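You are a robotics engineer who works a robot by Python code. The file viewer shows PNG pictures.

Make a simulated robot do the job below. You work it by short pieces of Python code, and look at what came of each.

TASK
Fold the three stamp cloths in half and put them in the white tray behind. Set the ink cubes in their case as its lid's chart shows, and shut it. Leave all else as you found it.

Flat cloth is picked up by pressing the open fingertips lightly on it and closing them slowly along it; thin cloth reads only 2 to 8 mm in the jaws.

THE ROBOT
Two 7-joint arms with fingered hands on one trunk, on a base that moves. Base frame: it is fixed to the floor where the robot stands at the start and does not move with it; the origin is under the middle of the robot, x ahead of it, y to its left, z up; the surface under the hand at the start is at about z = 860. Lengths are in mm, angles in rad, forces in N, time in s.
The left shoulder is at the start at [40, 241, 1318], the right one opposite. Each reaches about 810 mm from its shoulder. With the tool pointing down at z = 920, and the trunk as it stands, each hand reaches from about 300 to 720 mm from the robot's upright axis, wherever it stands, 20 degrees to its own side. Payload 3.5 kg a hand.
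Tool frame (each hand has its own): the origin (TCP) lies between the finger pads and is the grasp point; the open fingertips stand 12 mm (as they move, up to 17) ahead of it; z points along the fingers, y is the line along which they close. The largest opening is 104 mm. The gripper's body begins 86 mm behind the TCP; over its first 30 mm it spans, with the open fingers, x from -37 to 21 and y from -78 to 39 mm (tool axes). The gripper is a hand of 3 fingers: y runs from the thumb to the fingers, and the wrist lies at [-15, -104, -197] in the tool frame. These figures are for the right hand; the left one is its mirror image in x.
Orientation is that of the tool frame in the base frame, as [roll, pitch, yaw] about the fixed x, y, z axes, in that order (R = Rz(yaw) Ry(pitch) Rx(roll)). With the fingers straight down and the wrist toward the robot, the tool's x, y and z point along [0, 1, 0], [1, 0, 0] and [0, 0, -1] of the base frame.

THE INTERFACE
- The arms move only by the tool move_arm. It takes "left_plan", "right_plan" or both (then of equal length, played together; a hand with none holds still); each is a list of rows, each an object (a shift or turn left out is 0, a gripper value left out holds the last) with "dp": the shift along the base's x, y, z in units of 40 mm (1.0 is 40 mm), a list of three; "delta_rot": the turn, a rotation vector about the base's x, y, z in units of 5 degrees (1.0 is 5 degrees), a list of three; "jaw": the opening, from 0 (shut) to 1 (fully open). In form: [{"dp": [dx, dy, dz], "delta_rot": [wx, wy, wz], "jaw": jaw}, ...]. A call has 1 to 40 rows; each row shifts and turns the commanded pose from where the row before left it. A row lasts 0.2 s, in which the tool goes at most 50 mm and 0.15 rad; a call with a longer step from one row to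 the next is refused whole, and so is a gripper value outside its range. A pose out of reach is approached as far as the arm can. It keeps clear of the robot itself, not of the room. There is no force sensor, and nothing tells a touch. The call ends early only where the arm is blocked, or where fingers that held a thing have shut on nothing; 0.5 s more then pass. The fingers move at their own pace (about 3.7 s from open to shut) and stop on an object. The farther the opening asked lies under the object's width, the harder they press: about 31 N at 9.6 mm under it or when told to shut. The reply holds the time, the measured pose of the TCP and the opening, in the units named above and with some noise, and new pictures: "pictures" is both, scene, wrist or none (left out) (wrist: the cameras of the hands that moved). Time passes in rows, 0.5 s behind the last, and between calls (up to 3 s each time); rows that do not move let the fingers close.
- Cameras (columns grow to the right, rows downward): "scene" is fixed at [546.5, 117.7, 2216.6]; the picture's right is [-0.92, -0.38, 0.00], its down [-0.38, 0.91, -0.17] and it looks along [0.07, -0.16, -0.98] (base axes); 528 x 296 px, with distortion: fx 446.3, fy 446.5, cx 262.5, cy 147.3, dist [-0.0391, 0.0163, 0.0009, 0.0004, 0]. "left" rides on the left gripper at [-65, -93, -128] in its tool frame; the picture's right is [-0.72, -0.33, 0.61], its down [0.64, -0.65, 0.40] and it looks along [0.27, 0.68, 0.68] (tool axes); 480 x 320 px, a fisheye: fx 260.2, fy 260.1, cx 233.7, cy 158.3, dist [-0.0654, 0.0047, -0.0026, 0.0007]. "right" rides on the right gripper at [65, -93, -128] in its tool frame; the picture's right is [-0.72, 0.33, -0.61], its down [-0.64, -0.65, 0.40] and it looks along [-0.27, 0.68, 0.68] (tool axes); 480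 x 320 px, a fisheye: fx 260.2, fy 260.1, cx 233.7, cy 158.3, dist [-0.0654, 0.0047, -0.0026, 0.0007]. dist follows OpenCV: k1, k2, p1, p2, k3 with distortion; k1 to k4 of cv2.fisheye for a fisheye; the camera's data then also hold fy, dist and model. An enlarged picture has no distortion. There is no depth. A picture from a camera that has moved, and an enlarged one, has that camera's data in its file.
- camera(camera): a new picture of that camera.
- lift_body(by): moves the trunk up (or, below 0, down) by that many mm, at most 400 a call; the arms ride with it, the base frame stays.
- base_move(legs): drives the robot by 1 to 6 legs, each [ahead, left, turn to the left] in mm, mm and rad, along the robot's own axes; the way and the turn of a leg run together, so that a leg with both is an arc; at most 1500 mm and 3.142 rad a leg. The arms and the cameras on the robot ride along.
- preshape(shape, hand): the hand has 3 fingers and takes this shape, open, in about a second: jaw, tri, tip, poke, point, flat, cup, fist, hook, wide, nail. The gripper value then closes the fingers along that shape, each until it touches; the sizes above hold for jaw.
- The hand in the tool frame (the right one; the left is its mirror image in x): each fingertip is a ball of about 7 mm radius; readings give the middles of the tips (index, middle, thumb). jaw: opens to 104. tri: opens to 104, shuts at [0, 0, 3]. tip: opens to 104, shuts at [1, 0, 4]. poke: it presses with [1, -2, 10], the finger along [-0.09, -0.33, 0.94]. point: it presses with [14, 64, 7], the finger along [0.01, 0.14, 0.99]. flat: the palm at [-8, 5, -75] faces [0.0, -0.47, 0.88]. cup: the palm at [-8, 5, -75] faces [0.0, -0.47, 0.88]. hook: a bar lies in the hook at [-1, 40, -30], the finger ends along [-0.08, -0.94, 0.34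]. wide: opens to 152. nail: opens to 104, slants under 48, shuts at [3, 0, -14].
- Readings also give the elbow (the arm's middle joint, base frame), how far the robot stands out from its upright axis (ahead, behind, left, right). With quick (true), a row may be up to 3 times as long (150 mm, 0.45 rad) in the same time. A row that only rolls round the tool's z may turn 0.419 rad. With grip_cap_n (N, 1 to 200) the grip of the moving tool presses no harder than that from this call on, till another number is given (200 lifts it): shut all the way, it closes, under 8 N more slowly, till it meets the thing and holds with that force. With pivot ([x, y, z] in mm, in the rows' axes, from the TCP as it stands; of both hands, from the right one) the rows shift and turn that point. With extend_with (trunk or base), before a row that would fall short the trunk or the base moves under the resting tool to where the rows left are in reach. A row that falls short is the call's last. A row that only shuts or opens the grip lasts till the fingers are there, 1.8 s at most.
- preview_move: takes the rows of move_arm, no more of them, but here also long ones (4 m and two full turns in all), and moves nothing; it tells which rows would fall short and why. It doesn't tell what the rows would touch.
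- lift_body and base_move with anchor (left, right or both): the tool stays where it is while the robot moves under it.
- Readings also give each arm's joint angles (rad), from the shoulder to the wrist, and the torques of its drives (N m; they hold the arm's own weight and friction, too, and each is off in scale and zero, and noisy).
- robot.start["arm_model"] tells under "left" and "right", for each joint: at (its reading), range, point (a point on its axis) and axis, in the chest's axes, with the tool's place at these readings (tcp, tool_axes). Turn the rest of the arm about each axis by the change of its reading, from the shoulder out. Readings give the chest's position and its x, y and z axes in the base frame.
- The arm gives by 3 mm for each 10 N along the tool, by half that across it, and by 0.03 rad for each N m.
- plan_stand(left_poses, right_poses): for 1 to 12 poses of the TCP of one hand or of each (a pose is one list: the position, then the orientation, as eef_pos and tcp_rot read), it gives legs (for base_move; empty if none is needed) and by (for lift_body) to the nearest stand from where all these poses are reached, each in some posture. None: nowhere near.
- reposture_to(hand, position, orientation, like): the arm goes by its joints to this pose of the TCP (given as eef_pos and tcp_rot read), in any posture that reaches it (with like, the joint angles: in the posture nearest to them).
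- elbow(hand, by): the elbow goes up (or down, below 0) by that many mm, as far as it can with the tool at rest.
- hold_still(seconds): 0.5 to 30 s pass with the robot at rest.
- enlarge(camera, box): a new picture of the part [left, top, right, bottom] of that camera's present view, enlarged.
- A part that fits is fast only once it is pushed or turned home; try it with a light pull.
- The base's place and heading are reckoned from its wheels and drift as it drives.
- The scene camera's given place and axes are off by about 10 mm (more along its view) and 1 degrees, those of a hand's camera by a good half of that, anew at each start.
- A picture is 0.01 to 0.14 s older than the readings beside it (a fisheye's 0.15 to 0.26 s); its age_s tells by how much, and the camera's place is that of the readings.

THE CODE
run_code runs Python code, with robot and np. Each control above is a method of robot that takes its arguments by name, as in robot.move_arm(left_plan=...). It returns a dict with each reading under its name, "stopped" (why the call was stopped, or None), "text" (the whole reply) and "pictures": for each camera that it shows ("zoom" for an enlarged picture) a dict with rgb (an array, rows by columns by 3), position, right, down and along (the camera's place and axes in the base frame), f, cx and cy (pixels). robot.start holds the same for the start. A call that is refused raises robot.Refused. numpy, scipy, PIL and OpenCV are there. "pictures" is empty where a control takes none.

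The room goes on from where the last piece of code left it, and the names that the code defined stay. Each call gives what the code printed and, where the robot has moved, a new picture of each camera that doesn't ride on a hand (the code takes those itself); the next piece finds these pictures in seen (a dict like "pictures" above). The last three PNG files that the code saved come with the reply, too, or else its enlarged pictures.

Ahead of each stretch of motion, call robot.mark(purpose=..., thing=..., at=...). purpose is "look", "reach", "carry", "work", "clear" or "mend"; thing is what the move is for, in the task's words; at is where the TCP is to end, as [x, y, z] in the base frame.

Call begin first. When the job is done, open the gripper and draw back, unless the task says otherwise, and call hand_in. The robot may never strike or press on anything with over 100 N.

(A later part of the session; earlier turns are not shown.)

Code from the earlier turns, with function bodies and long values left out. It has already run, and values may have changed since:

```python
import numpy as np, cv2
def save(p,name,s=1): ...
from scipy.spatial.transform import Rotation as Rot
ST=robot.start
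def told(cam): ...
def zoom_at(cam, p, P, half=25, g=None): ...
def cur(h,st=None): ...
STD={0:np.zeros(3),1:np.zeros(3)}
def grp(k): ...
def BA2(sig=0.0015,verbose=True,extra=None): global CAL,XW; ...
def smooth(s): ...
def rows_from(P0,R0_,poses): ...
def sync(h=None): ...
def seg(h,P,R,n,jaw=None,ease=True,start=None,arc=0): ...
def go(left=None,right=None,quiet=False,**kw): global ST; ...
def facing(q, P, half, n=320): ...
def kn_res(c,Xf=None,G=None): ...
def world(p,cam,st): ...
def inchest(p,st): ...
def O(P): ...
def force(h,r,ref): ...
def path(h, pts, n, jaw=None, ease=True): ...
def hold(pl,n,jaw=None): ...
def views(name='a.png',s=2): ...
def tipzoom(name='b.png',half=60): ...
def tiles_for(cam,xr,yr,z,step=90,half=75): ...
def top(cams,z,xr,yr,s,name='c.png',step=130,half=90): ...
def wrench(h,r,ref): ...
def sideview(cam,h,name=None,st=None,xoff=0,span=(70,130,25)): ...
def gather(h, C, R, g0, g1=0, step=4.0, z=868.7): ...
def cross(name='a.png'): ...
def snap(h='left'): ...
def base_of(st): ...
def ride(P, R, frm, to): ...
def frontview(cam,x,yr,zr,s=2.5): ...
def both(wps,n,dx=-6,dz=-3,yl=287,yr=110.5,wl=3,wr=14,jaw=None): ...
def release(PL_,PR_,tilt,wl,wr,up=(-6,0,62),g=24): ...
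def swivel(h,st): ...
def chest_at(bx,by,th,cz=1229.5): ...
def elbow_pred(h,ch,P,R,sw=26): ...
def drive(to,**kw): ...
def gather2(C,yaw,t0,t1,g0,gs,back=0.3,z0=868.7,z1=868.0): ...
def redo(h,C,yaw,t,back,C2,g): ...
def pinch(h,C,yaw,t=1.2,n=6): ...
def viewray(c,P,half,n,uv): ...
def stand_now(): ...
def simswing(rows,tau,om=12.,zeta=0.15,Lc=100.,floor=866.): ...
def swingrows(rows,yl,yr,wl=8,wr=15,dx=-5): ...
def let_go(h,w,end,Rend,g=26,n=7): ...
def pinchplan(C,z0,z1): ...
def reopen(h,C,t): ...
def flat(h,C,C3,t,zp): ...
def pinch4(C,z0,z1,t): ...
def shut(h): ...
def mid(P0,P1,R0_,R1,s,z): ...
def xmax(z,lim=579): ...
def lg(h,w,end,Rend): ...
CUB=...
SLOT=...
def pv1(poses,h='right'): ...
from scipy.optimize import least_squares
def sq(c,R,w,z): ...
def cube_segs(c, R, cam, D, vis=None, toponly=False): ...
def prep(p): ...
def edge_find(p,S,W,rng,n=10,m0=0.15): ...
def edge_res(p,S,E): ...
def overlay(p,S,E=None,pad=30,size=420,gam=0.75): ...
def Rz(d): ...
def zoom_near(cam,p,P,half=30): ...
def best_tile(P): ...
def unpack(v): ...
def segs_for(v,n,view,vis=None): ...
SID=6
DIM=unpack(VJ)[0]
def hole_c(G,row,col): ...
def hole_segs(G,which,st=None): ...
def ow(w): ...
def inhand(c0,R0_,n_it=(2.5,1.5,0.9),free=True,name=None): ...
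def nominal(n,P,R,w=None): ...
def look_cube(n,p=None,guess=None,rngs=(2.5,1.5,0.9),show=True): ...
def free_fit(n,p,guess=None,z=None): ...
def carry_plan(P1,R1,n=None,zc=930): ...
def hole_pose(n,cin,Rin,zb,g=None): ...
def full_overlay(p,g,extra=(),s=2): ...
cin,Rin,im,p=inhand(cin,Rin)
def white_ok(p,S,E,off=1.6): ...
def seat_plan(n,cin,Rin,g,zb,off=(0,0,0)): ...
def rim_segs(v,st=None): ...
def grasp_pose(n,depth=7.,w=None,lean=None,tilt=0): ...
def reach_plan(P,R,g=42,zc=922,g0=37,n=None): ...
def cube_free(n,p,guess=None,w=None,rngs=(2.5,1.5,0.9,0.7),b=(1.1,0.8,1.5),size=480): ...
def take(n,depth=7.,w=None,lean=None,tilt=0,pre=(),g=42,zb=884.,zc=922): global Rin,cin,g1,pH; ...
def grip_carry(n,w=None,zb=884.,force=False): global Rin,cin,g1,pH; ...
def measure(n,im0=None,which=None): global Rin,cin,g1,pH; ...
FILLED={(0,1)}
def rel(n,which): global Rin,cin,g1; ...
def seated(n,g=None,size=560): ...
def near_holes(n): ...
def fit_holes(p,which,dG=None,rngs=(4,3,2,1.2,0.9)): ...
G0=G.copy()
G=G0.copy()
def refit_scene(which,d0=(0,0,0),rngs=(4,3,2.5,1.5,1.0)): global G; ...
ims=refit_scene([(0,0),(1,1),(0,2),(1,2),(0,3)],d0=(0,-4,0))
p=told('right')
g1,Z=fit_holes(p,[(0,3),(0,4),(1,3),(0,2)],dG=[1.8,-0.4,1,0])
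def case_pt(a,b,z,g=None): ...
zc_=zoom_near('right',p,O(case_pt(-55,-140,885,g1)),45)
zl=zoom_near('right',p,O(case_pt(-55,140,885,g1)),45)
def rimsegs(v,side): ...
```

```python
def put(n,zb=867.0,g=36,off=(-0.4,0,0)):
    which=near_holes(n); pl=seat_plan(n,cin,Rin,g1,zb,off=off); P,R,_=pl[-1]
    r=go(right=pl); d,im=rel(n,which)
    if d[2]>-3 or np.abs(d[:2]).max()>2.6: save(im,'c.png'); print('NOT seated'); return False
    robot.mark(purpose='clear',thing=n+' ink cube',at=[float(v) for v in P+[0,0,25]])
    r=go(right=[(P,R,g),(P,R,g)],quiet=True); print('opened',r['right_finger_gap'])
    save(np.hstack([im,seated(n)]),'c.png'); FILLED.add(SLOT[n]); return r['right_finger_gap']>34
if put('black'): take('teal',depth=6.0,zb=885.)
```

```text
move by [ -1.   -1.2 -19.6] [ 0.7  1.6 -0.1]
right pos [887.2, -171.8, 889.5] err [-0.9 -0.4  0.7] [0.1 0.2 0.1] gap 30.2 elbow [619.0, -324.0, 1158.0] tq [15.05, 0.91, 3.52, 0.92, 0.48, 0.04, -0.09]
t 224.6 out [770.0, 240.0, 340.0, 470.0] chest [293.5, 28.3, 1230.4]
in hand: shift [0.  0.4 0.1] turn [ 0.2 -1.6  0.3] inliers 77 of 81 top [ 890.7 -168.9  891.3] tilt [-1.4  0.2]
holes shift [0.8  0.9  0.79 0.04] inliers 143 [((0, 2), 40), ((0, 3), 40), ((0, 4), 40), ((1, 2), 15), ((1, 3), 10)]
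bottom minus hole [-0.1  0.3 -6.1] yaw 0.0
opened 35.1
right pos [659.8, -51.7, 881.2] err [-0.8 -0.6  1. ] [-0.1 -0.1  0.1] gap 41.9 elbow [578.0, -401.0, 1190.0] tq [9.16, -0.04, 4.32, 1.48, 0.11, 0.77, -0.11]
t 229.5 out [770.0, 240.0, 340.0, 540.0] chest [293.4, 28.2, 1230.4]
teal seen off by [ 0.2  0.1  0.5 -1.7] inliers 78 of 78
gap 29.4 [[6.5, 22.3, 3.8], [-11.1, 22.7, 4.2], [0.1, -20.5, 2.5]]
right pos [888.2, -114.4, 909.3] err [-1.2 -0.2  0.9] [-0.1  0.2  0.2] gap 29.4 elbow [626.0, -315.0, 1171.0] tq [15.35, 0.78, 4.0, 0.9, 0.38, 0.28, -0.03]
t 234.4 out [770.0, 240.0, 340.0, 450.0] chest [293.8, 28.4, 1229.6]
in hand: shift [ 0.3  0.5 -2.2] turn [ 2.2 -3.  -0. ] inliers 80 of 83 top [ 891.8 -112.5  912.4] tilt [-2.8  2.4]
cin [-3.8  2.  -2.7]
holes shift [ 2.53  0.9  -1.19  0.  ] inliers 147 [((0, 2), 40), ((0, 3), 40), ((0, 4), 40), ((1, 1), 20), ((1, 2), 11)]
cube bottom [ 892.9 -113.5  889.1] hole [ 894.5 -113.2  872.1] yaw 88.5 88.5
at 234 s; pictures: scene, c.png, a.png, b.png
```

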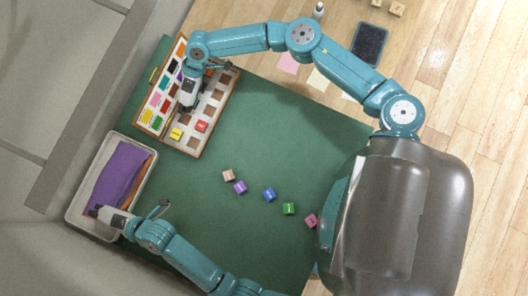

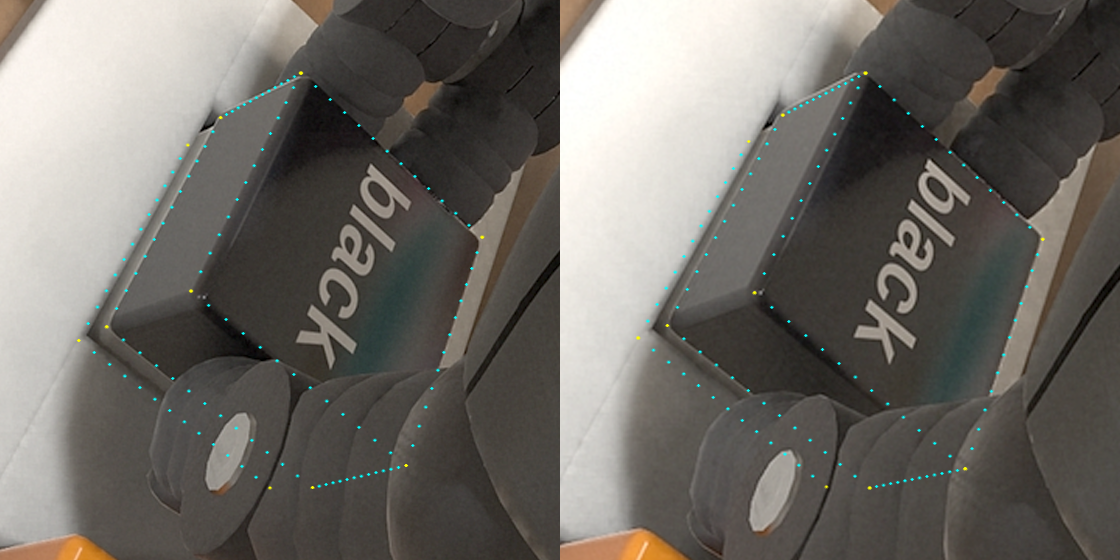

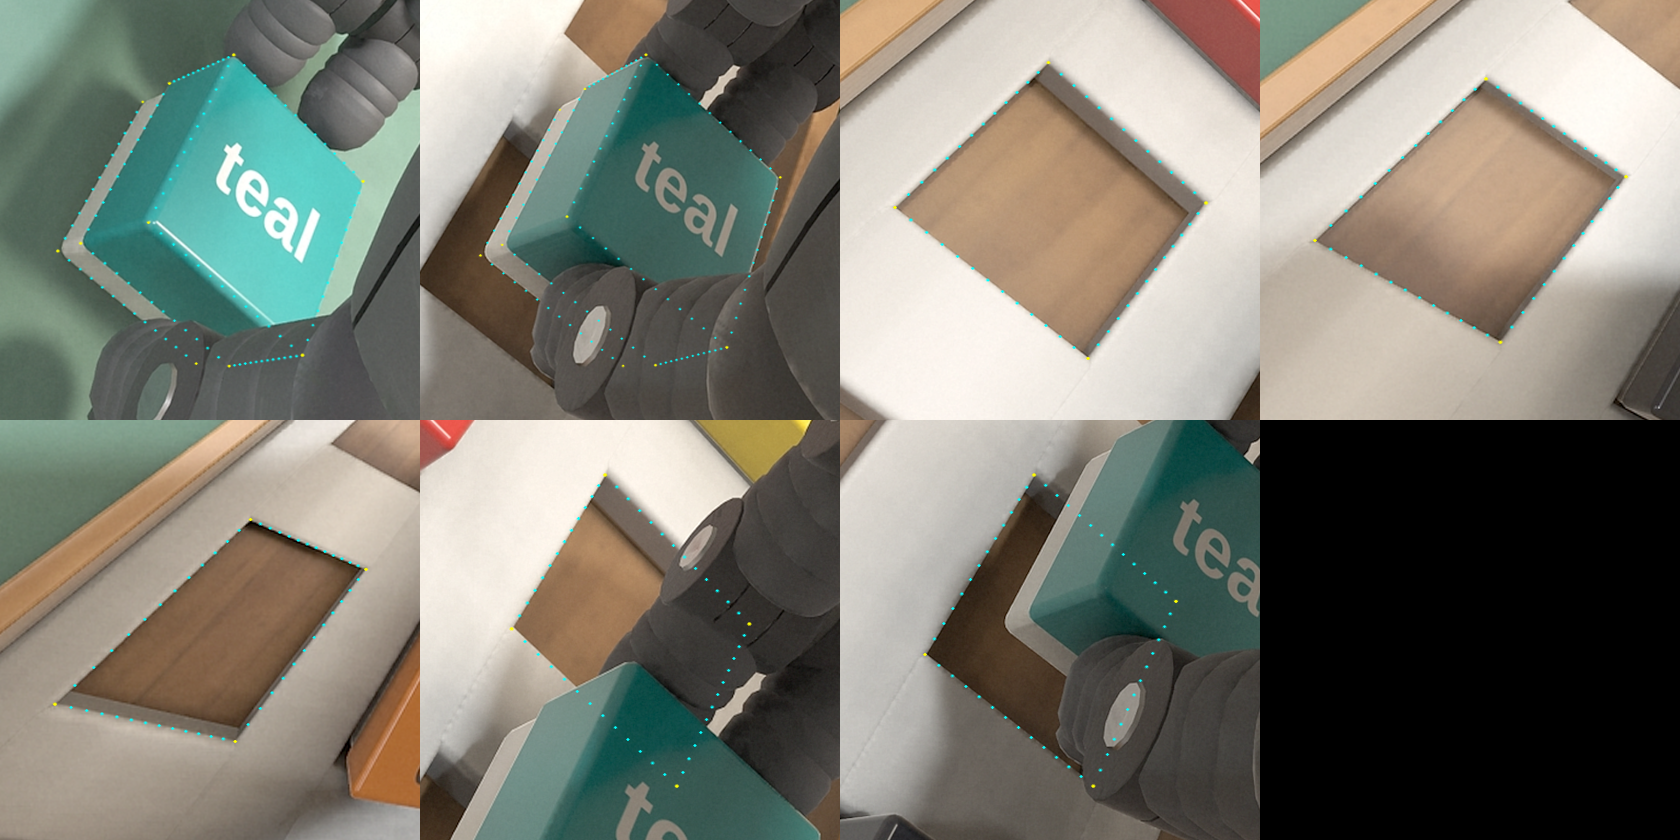

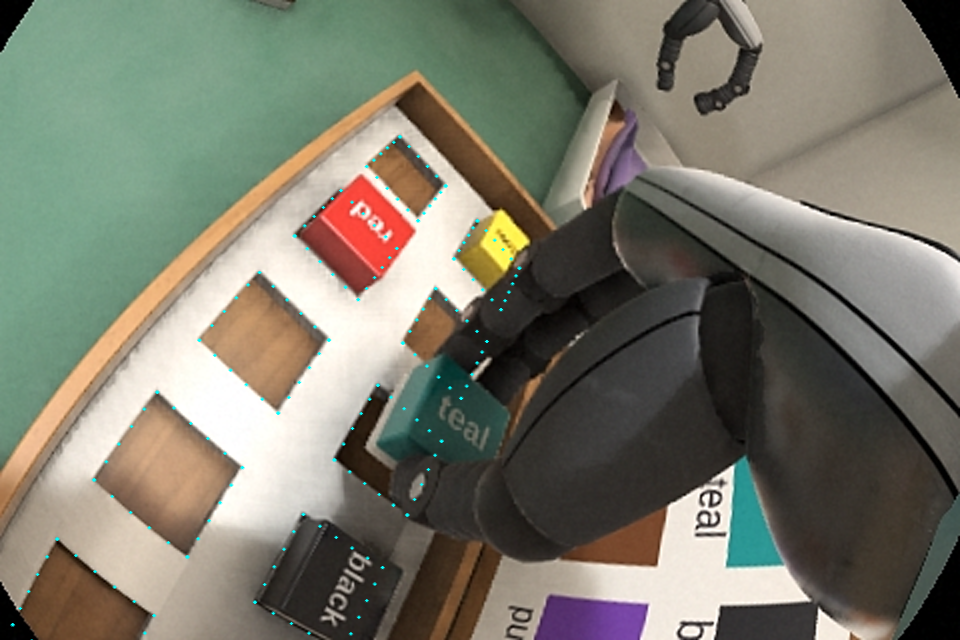

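```python
CUB['brown']=(696.8,41.0,41.8)
if put('teal',off=(-0.6,0,0)): take('brown',depth=6.0,zb=885.)
```

```text
move by [  2.   -0.6 -23.1] [ 2.4  2.8 -0. ]
right pos [890.3, -115.5, 889.1] err [-1.1 -0.7  3.8] [ 0.1 -0.1  0.1] gap 29.4 elbow [629.0, -294.0, 1154.0] tq [12.85, -0.04, 2.82, 0.45, 0.11, 0.62, -0.14]
t 235.6 out [770.0, 240.0, 340.0, 430.0] chest [293.2, 28.3, 1229.7]
in hand: shift [0.1 0.6 0.6] turn [-0.   0.8  0.4] inliers 74 of 80 top [ 894.  -113.2  891.5] tilt [ 0.6 -0.3]
holes shift [ 0.71  1.03  0.19 -0.02] inliers 124 [((0, 2), 40), ((0, 3), 40), ((0, 4), 40), ((1, 1), 17), ((1, 2), 11)]
bottom minus hole [ 1.1  0.1 -5.3] yaw -0.5
opened 35.1
right pos [694.3, 48.1, 881.0] err [-1.  -0.4  0.8] [0.2 0.2 0.2] gap 40.0 elbow [637.0, -283.0, 1173.0] tq [11.49, 0.0, 4.38, 1.54, -0.47, 0.23, -0.09]
t 240.4 out [770.0, 240.0, 340.0, 420.0] chest [293.6, 28.3, 1230.2]
brown seen off by [-0.7 -0.5  0.1 -1.2] inliers 86 of 87
gap 29.9 [[5.3, 21.0, 3.8], [-11.4, 22.8, 1.9], [0.0, -20.6, 3.2]]
right pos [832.1, -113.3, 908.8] err [-0.7 -0.6  0.7] [ 0.  -0.   0.1] gap 29.9 elbow [605.0, -365.0, 1193.0] tq [13.9, -0.33, 4.6, 0.77, 0.37, 0.3, -0.03]
t 245.3 out [770.0, 240.0, 340.0, 500.0] chest [293.6, 28.3, 1230.2]
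in hand: shift [-0.2 -0.3 -1. ] turn [ 1.  -2.5 -2.2] inliers 77 of 80 top [ 834.7 -112.1  911. ] tilt [-2.5  1.1]
cin [-2.8  1.2 -2. ]
holes shift [2.12 1.07 0.9  0.08] inliers 67 [((0, 2), 16), ((0, 3), 34), ((0, 4), 25)]
cube bottom [ 835.8 -112.6  887.7] hole [ 835.9 -111.6  874.2] yaw 90.7 88.6
at 245 s; pictures: scene, c.png, a.png, b.png
```

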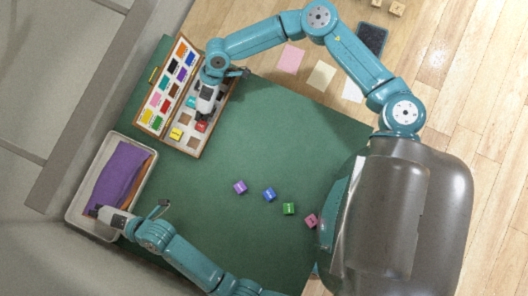

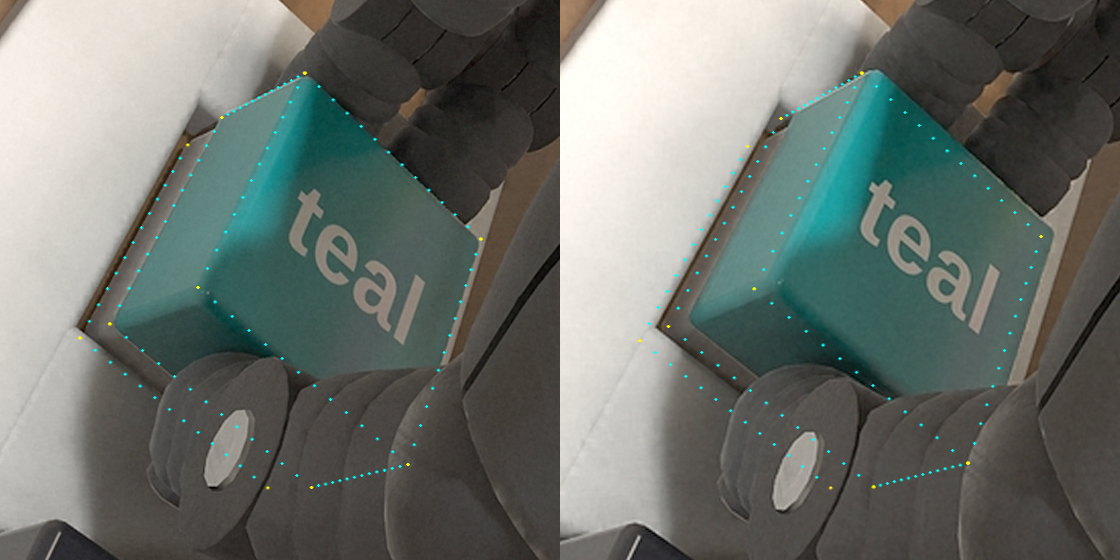

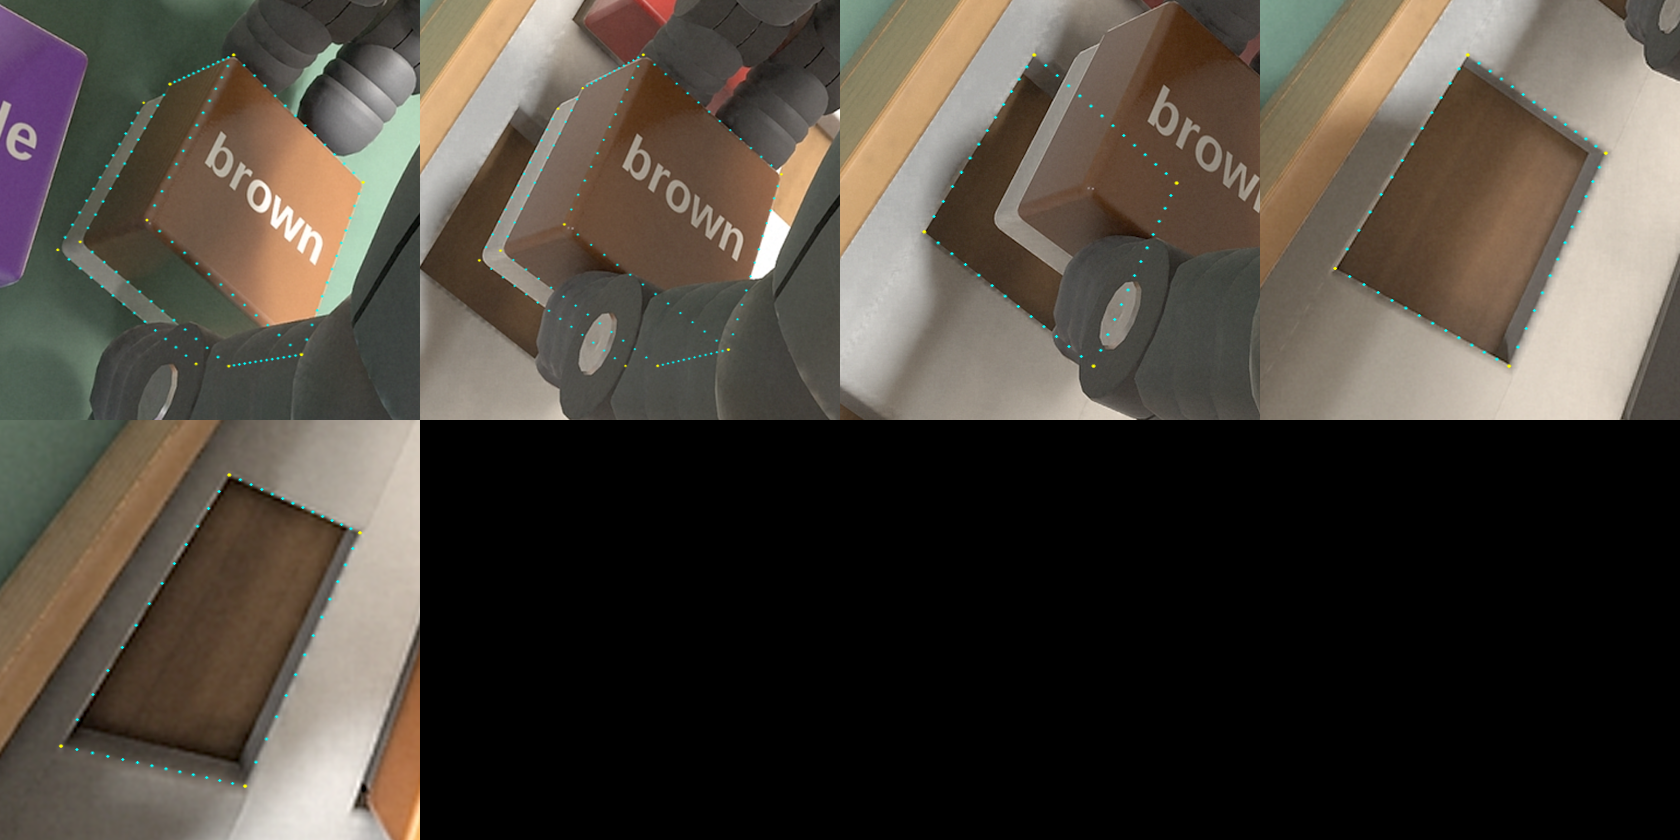

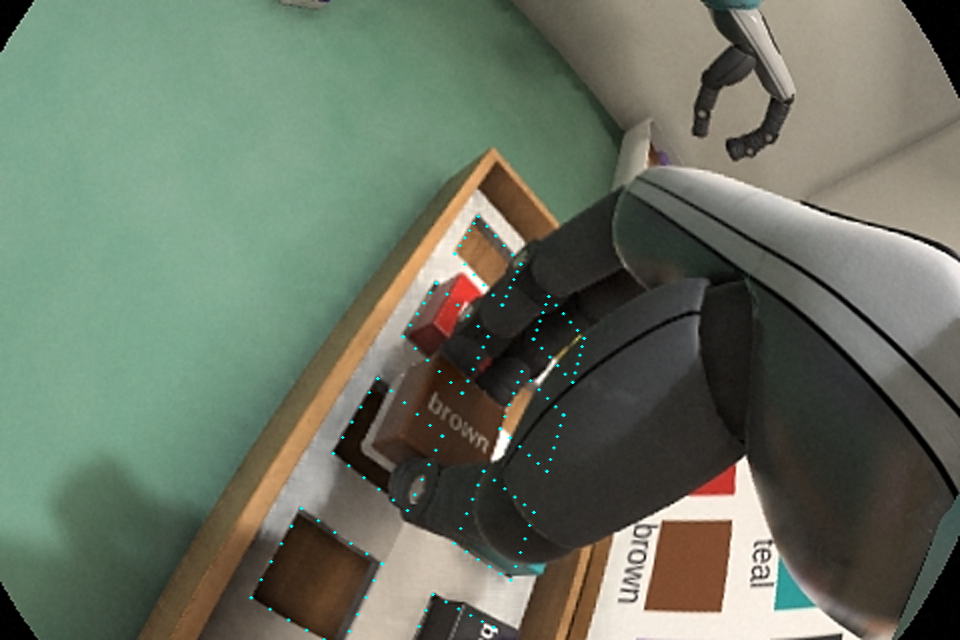

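```python
def near_holes(n):
    r_,c=SLOT[n]; return [(a,b) for a in (0,1) for b in range(5) if (abs(b-c)<=1 or abs(b-c)==2 and a==0) and (a,b) not in FILLED and not(a==1 and r_==0 and b<=c)]
if put('brown',zb=867.8,off=(-0.2,-0.3,0)): take('purple',depth=6.0,zb=885.)
```

```text
move by [  0.8   0.4 -18.9] [ 1.2  2.5 -2.1]
right pos [832.8, -112.6, 891.4] err [-0.8 -0.3  2.2] [ 0.1 -0.   0.1] gap 30.2 elbow [607.0, -358.0, 1183.0] tq [12.18, 0.68, 4.3, 0.24, 0.36, 0.23, -0.1]
t 246.5 out [770.0, 240.0, 340.0, 500.0] chest [293.7, 28.4, 1229.3]
in hand: shift [ 0.3 -0.1 -0.2] turn [-0.3  0.   0.3] inliers 72 of 79 top [ 835.3 -111.7  893.7] tilt [-0.  -0.3]
holes shift [ 0.84  1.17  0.55 -0.11] inliers 71 [((0, 0), 28), ((0, 2), 10), ((0, 3), 36), ((0, 4), 24)]
bottom minus hole [ 0.6 -0.  -3.5] yaw -0.0
opened 34.6
right pos [646.9, 66.5, 881.0] err [-1.1 -0.6  0.8] [ 0.2 -0.  -0.1] gap 42.1 elbow [637.0, -280.0, 1169.0] tq [10.59, -0.66, 4.41, 2.19, -0.44, 0.32, -0.09]
t 251.5 out [770.0, 240.0, 340.0, 420.0] chest [293.5, 28.3, 1230.0]
purple seen off by [-0.4 -0.  -0.  -1.6] inliers 88 of 90
gap 27.6 [[6.3, 21.3, 3.9], [-10.7, 22.1, 4.2], [0.1, -21.4, 3.0]]
right pos [829.1, -168.8, 909.7] err [-1.7 -0.   1.2] [ 0.1  0.2 -0.1] gap 29.6 elbow [587.0, -392.0, 1200.0] tq [12.95, 0.75, 4.48, 0.52, 0.37, 0.27, 0.01]
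t 257.2 out [770.0, 240.0, 340.0, 520.0] chest [293.0, 28.2, 1231.2]
in hand: shift [-0.5 -0.5 -1.8] turn [ 0.7 -0.8 -1. ] inliers 68 of 72 top [ 832.5 -167.9  912.3] tilt [-0.6  0.7]
cin [-3.6  1.  -2.3]
holes shift [ 0.56  0.95  0.76 -0.02] inliers 50 [((0, 3), 18), ((0, 4), 33)]
cube bottom [ 832.8 -168.2  889. ] hole [ 833.  -167.8  874.1] yaw 89.3 88.5
at 257 s; pictures: scene, c.png, a.png, b.png
```

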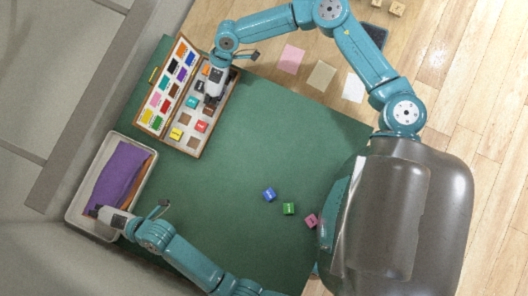

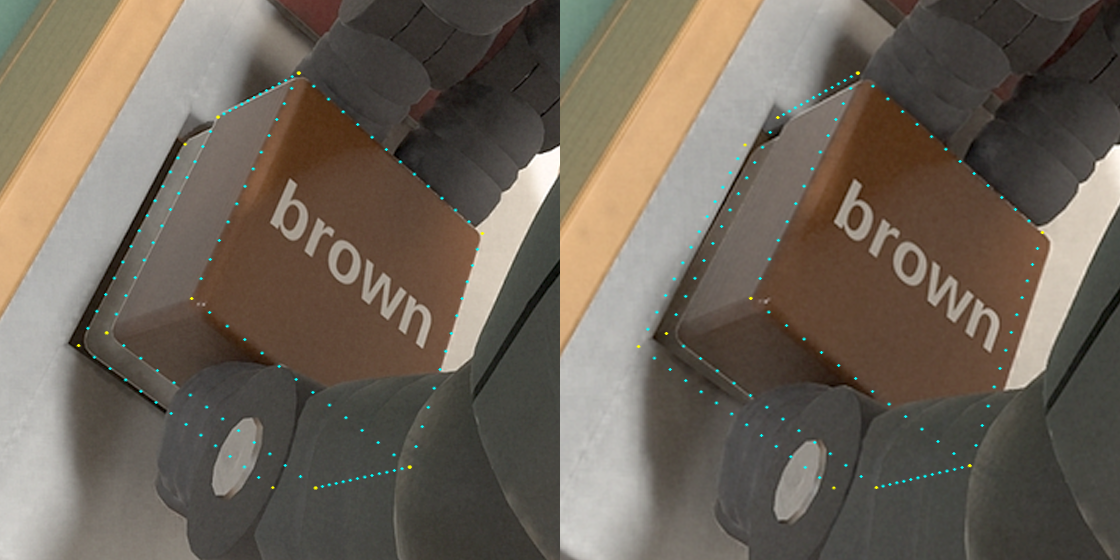

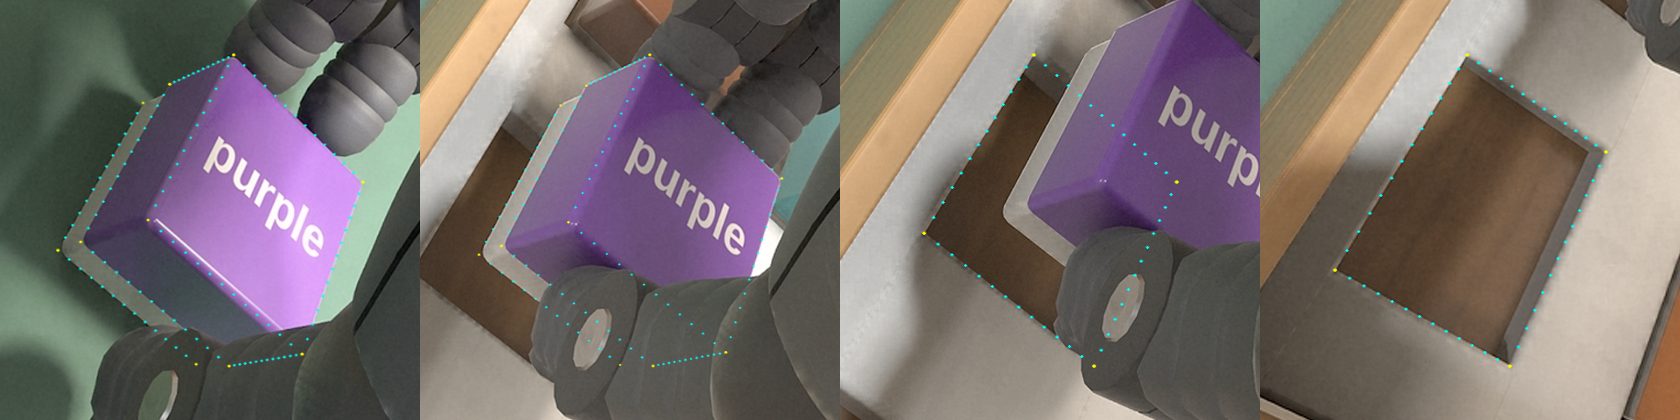

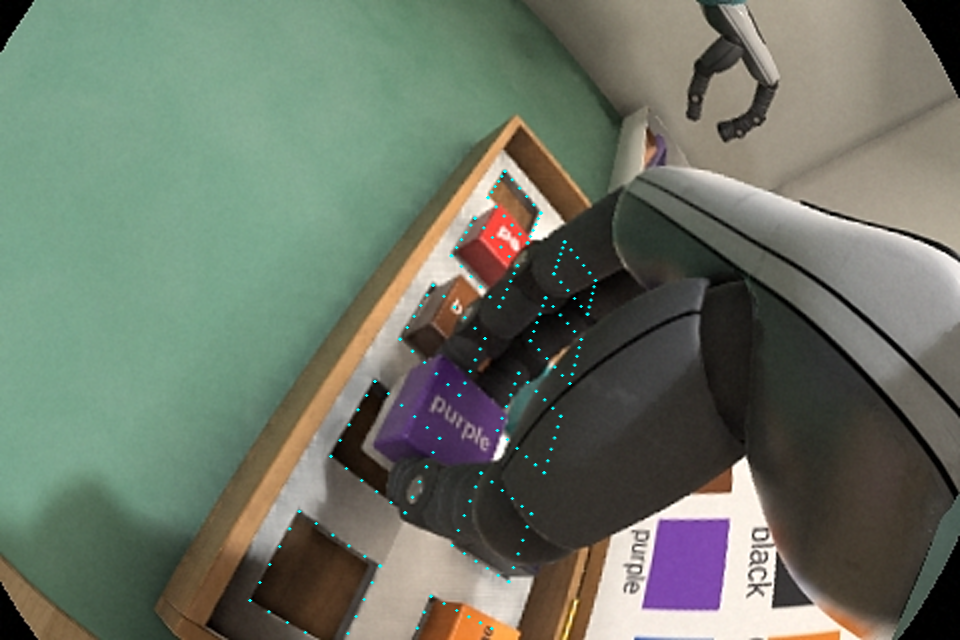

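```python
for n,opts in (('blue',[(54.5,-6,0),(54.5,0,0),(54.5,5,0),(54.5,5,-5),(144.5,-6,0),(144.5,0,0)]),('green',[(114.5,-6,0),(114.5,0,0)]),('pink',[(147,-6,0),(147,0,0),(147,6,0),(147,6,8),(147,0,12),(147,10,12)])):
    for w,l,t in opts:
        P,R=grasp_pose(n,5.5,w,l,t); pl=reach_plan(P,R); print(n,w,l,t,len(pl),pv1(pl)[:170].replace('\n',' '))
```

```text
blue 54.5 -6 0 18 right hand would fall short: row 15, 16 (row 15: the arm would meet the robot's body; short by 22.0 mm and 0.035 rad; the last pose is in reach with the trunk moved by 50
blue 54.5 0 0 18 right hand would fall short: row 15, 16 (row 15: the arm would meet the robot's body; short by 10.0 mm and 0.017 rad; the last pose is in reach with the trunk moved by 50
blue 54.5 5 0 18 every row is in reach right 
blue 54.5 5 -5 18 every row is in reach right 
blue 144.5 -6 0 18 every row is in reach right 
blue 144.5 0 0 18 every row is in reach right 
green 114.5 -6 0 20 every row is in reach right 
green 114.5 0 0 20 every row is in reach right 
pink 147 -6 0 23 right hand would fall short: row 18, 19, 20 (row 18: the arm would meet the robot's body; short by 15.0 mm and 0.035 rad; the last pose is in reach with the trunk moved b
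pink 147 0 0 23 right hand would fall short: row 18, 19, 20 (row 18: the arm would meet the robot's body; short by 10.0 mm and 0.017 rad; the last pose is in reach with the trunk moved b
pink 147 6 0 23 right hand would fall short: row 19, 20 (row 19: the arm would meet the robot's body; short by 20.0 mm and 0.052 rad; the last pose is in reach with the trunk moved by 50
pink 147 6 8 22 right hand would fall short: row 18, 19 (row 18: the arm would meet the robot's body; short by 9.0 mm and 0.017 rad; the last pose is in reach with the trunk moved by 50.
pink 147 0 12 22 right hand would fall short: row 18, 19 (row 18: the arm would meet the robot's body; short by 13.0 mm and 0.035 rad; the last pose is in reach with the trunk moved by 50
pink 147 10 12 22 right hand would fall short: row 19 (row 19: the arm would meet the robot's body; short by 17.0 mm and 0.035 rad; another posture of the arm reaches the last pose; with e
at 257 s; pictures: scene
```

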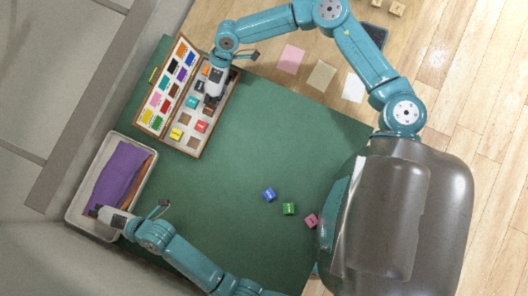

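```python
if put('purple',zb=867.5,off=(-0.4,-0.2,0)): take('blue',depth=5.0,w=144.5,zb=886.)
```

```text
move by [  0.    0.  -20.7] [ 0.7  0.6 -0.8]
right pos [829.6, -169.5, 889.2] err [-1.3 -0.8  1.4] [ 0.1 -0.1 -0.1] gap 29.1 elbow [587.0, -388.0, 1187.0] tq [12.35, 1.53, 4.17, 0.31, 0.26, -0.05, -0.08]
t 258.8 out [770.0, 240.0, 340.0, 520.0] chest [293.2, 28.3, 1231.2]
in hand: shift [-0.2  0.2  0. ] turn [ 0.1 -1.  -0. ] inliers 65 of 71 top [ 833.2 -168.5  891.8] tilt [-1.3  0.1]
holes shift [1.16 0.96 1.33 0.01] inliers 39 [((0, 3), 9), ((0, 4), 32)]
bottom minus hole [ 0.2 -0.9 -6.1] yaw -0.1
opened 35.1
right pos [558.4, 48.0, 881.9] err [-1.9 -0.8  0.7] [-0.1  0.1  0.1] gap 41.1 elbow [641.0, -274.0, 1185.0] tq [11.36, -0.08, 4.24, 1.56, 0.43, 0.21, -0.03]
t 264.5 out [770.0, 240.0, 340.0, 420.0] chest [293.5, 28.3, 1230.4]
blue seen off by [0.9 1.3 1.7 0.3] inliers 75 of 77
gap 29.9 [[5.4, 20.6, 3.3], [-10.2, 21.2, 3.2], [-0.2, -22.3, 2.3]]
right pos [824.1, -225.9, 908.5] err [-1.5 -1.3  0.1] [-0.1  0.  -0.1] gap 29.1 elbow [565.0, -417.0, 1198.0] tq [11.47, 0.46, 4.64, 0.54, 0.52, -0.09, -0.11]
t 270.1 out [770.0, 240.0, 340.0, 550.0] chest [293.5, 28.4, 1230.3]
in hand: shift [ 1.  -1.   0.7] turn [ 1.3 -1.3 -0.3] inliers 71 of 75 top [ 830.  -225.7  909.7] tilt [-1.2  1.5]
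cin [-5.9  0.5 -0.6]
holes shift [ 2.03  1.34  0.19 -0.01] inliers 2 [((0, 4), 2)]
cube bottom [ 830.5 -226.3  886.4] hole [ 833.  -223.4  873.5] yaw 88.6 88.5
at 270 s; pictures: scene, c.png, a.png, b.png
```

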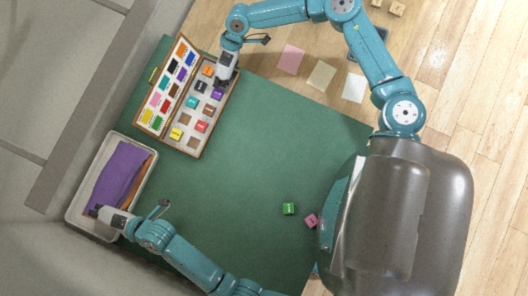

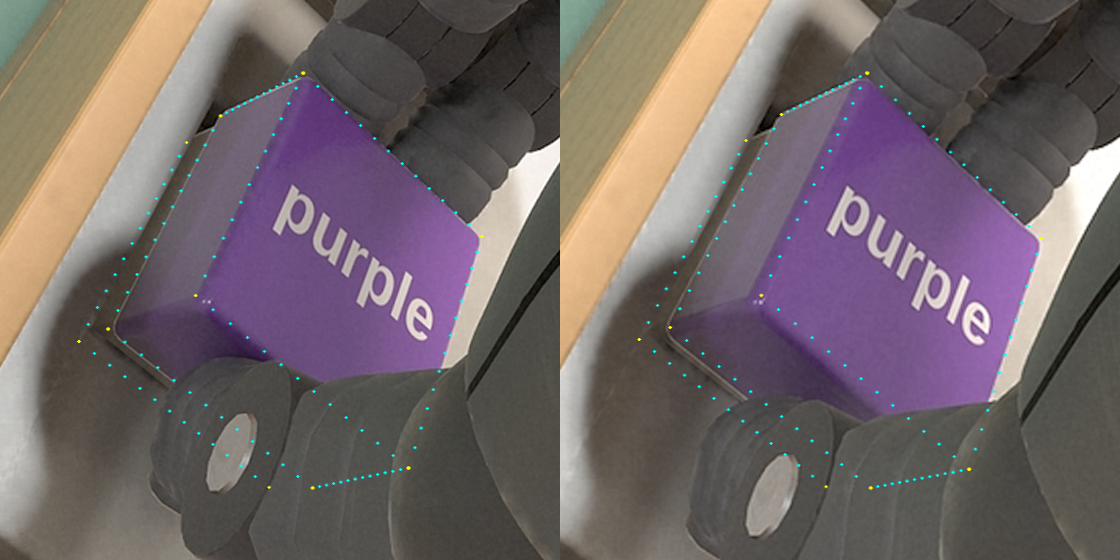

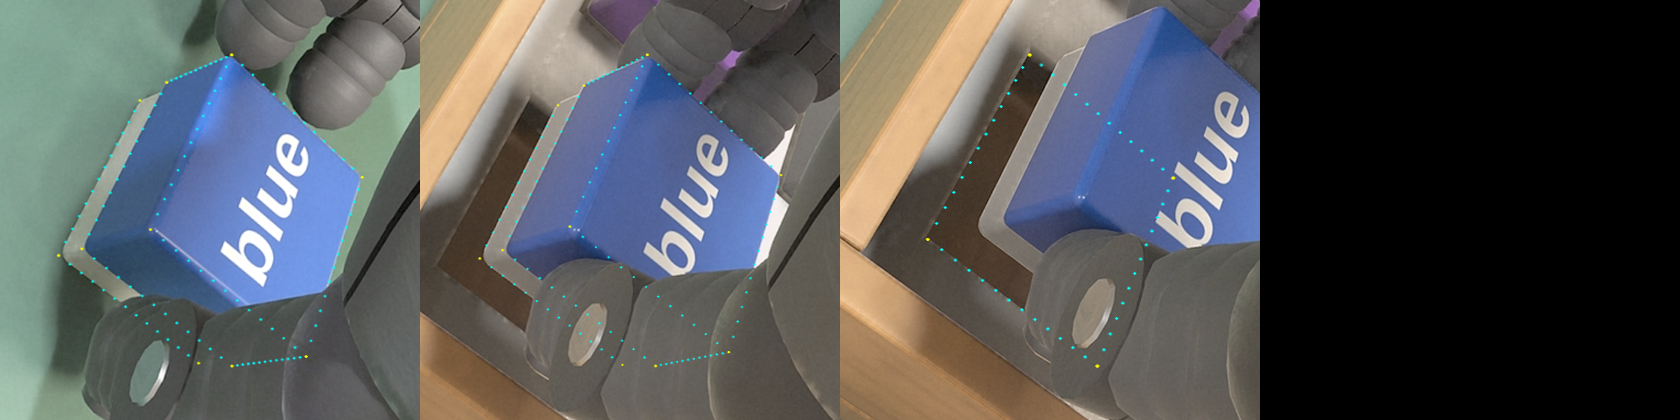

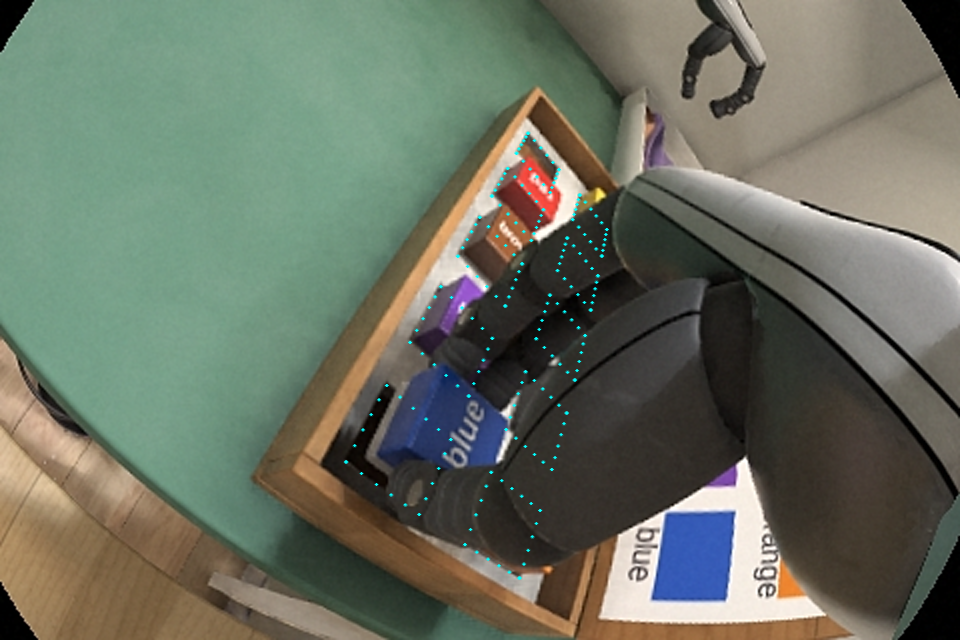

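```python
def fit_own(p,n,dz=0.8,d0=(1.4,1.0)):
    h=SLOT[n]; z=zoom_near('right',p,O(hole_c(G,*h))+[-10,-8,0],26); z=dict(z); z['rgb']=np.clip(255*(z['rgb']/130.)**0.8,0,255).astype(np.uint8)
    def Gv(v):
        g=G.copy(); g[:2]+=v[:2]; g[6]+=dz; return g
    def sg(v):
        S=hole_segs(Gv(v),[h],STD[SID]); A,B=S[2]; return [S[1],(A,A+(B-A)*0.5)]
    v=np.array(d0,float)
    for rng in (2.5,1.8,1.2,0.9):
        E=edge_find(z,sg(v),[1,1],rng,n=12,m0=0.1)
        s=least_squares(lambda v:np.r_[edge_res(z,sg(v),E),(v-d0)*0.02],v,loss='cauchy',f_scale=max(0.15,rng*0.15)); v=s.x
    print('own hole shift',v.round(2),'points',np.bincount(E[:,0].astype(int),minlength=2),'inl',int((abs(s.fun[:-2])<0.15).sum()))
    return Gv(v),overlay(z,sg(v)+hole_segs(Gv(v),[h],STD[SID])[:1],size=560,gam=1)
def rel_own(n):
    global cin,Rin,g1
    cin,Rin,im,p=inhand(cin,Rin); Pm,Rm=cur('right'); g1,im2=fit_own(p,n); Rc=Rm@Rin
    d=(Pm+Rm@cin-Rc[:,2]*DIM['h'])-O(hole_c(g1,*SLOT[n])); print('bottom minus hole',d.round(1)); return d,np.hstack([im,im2])
d,im=rel_own('blue'); save(im,'a.png')
```

```text
in hand: shift [0.  0.1 0. ] turn [ 0.1 -0.1 -0. ] inliers 77 of 79 top [ 830.  -225.6  909.6] tilt [-1.3  1.6]
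own hole shift [1.48 1.22] points [12 12] inl 24
bottom minus hole [-2.  -2.7 12.2]
at 270 s; pictures: a.png
```

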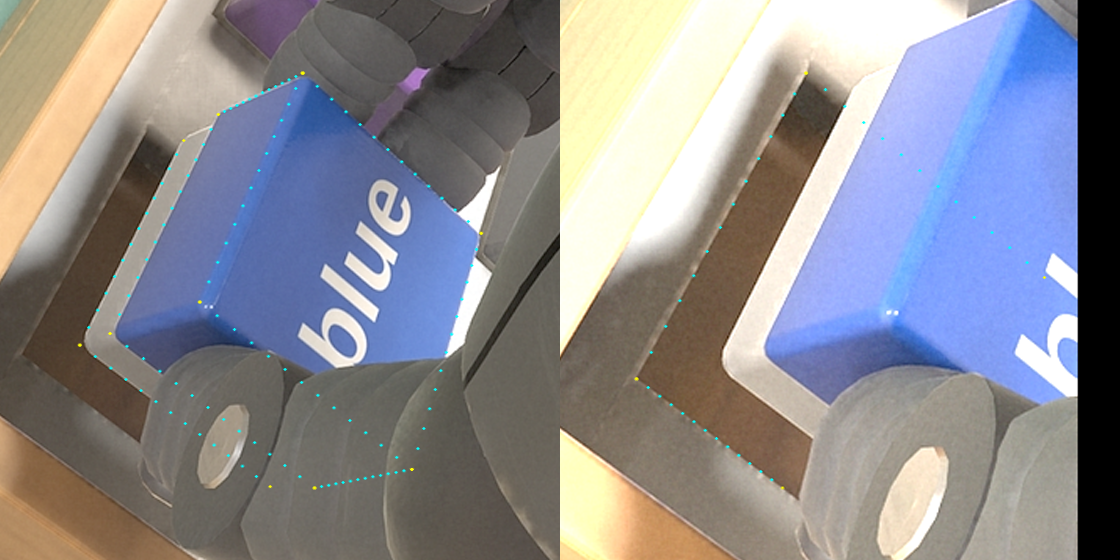

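```python
robot.mark(purpose='carry',thing='blue ink cube',at=[826.,-223.,901.])
pl=seat_plan('blue',cin,Rin,g1,878.3,off=(-0.4,0.8,0)); pl=[pl[1],pl[3],pl[4]]; P,R,_=pl[-1]
r=go(right=pl); d,im=rel_own('blue')
if np.abs(d[:2]).max()<1.35:
    robot.mark(purpose='clear',thing='blue ink cube',at=[float(v) for v in P+[0,0,25]])
    r=go(right=[(P,R,37.5),(P,R,37.5)]); print(r['right_fingertips'])
save(np.hstack([im,seated('blue')]),'a.png')
```

```text
move by [ 2.1  2.9 -7.1] [ 1.6  1.3 -0.1]
right pos [825.8, -222.8, 902.2] err [-1.9 -1.1  0.9] [0.1 0.  0.1] gap 29.1 elbow [569.0, -411.0, 1191.0] tq [11.74, 0.26, 4.5, 0.43, 0.38, 0.11, -0.02]
t 271.0 out [770.0, 240.0, 340.0, 540.0] chest [293.6, 28.3, 1230.3]
in hand: shift [-0.1 -0.   0.2] turn [ 0.1 -0.1  0.1] inliers 72 of 76 top [ 831.8 -222.6  903.1] tilt [-0.1 -0.2]
own hole shift [1.11 1.34] points [12 12] inl 24
bottom minus hole [-0.3  0.9  5.6]
right pos [825.7, -222.8, 902.2] err [-2.  -1.1  0.9] [0.1 0.  0.1] gap 36.4 elbow [569.0, -411.0, 1191.0] tq [11.88, 1.57, 4.39, 0.39, 0.43, 0.0, -0.04]
t 272.2 out [770.0, 240.0, 340.0, 540.0] chest [293.5, 28.3, 1230.3]
[[5.9, 25.0, 4.5], [-11.3, 26.3, 3.9], [0.6, -25.2, 2.8]]
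at 272 s; pictures: scene, a.png
```

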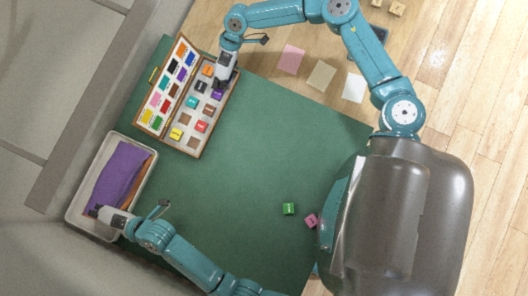

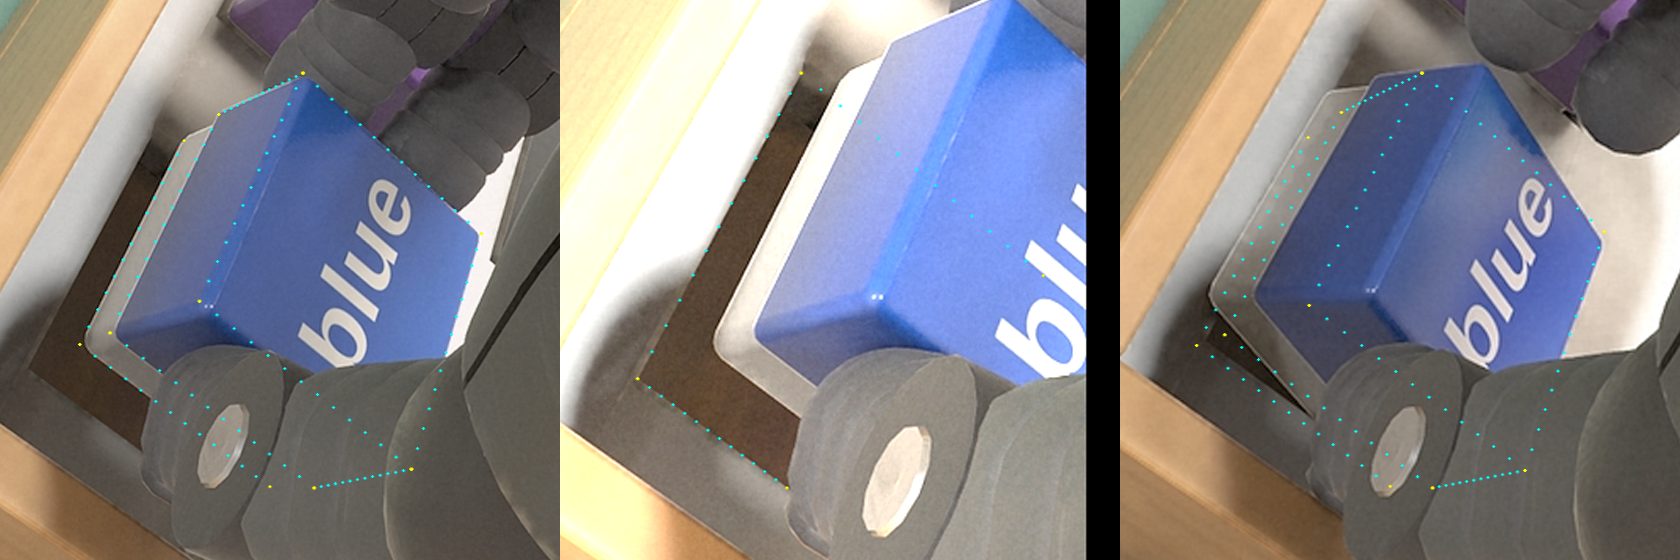

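```python
p=told('right'); c=O(hole_c(g1,0,4)); z=zoom_near('right',p,c+[0,0,10],36)
def fit6(z,c0,R0_,rngs=(3,2.5,2,1.5,1,0.8)):
    v=np.zeros(6); sig=np.array([5,5,4,0.3,0.3,0.3])
    def ps(v): return c0+v[:3],Rot.from_rotvec(v[3:]).as_matrix()@R0_
    for rng in rngs:
        S,W,vis=cube_segs(*ps(v),z['position'],DIM); E=edge_find(z,S,W,rng)
        s=least_squares(lambda v:np.r_[edge_res(z,cube_segs(*ps(v),z['position'],DIM,vis)[0],E),v/sig*0.25],v,loss='cauchy',f_scale=max(0.2,0.2*rng),x_scale=sig); v=s.x
    return (*ps(v),int((abs(s.fun[:-6])<0.25).sum()))
best=max((fit6(z,c+[dx,dy,20],Rot.from_rotvec(np.radians([a,b,0])).as_matrix()@Rz(ow(G[2]))) for dx,dy,a,b in ((2,1,0,14),(3,2,-3,12),(2,2,3,16),(1,1,0,10))),key=lambda t:t[2])
cb,Rb_,ni=best; Rh=Rz(ow(G[2])); print(ni,'top rel',(Rh.T@(cb-c)).round(1),'rot',np.degrees(Rot.from_matrix(Rh.T@Rb_).as_rotvec()).round(1))
print('base corners',((sq(cb,Rb_,30.2,-23.7)-c)@Rh).round(1).tolist()); print('top corners',((sq(cb,Rb_,31.8,0.3)-c)@Rh).round(1).tolist())
print('tips',((np.array(ST['right_fingertips'])@cur('right')[1].T+cur('right')[0]-c)@Rh).round(1).tolist())
save(overlay(z,cube_segs(cb,Rb_,z['position'],DIM)[0]+hole_segs(g1,[(0,4)],STD[SID]),size=800),'a.png'); top(['scene'],880,(780,900),(-290,-150),6,'b.png')
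```

```text
64 top rel [ 1.5 -0.1 20.3] rot [-0.2 17.6 -2.3]
base corners [[9.3, 14.5, -7.0], [-19.5, 15.7, 2.1], [-20.6, -14.5, 2.4], [8.1, -15.7, -6.7]]
top corners [[17.3, 15.2, 15.6], [-12.9, 16.4, 25.3], [-14.2, -15.3, 25.6], [16.1, -16.6, 16.0]]
tips [[-11.4, 25.7, 23.9], [5.7, 26.6, 25.9], [-7.2, -24.6, 24.5]]
at 272 s; pictures: a.png, b.png
```

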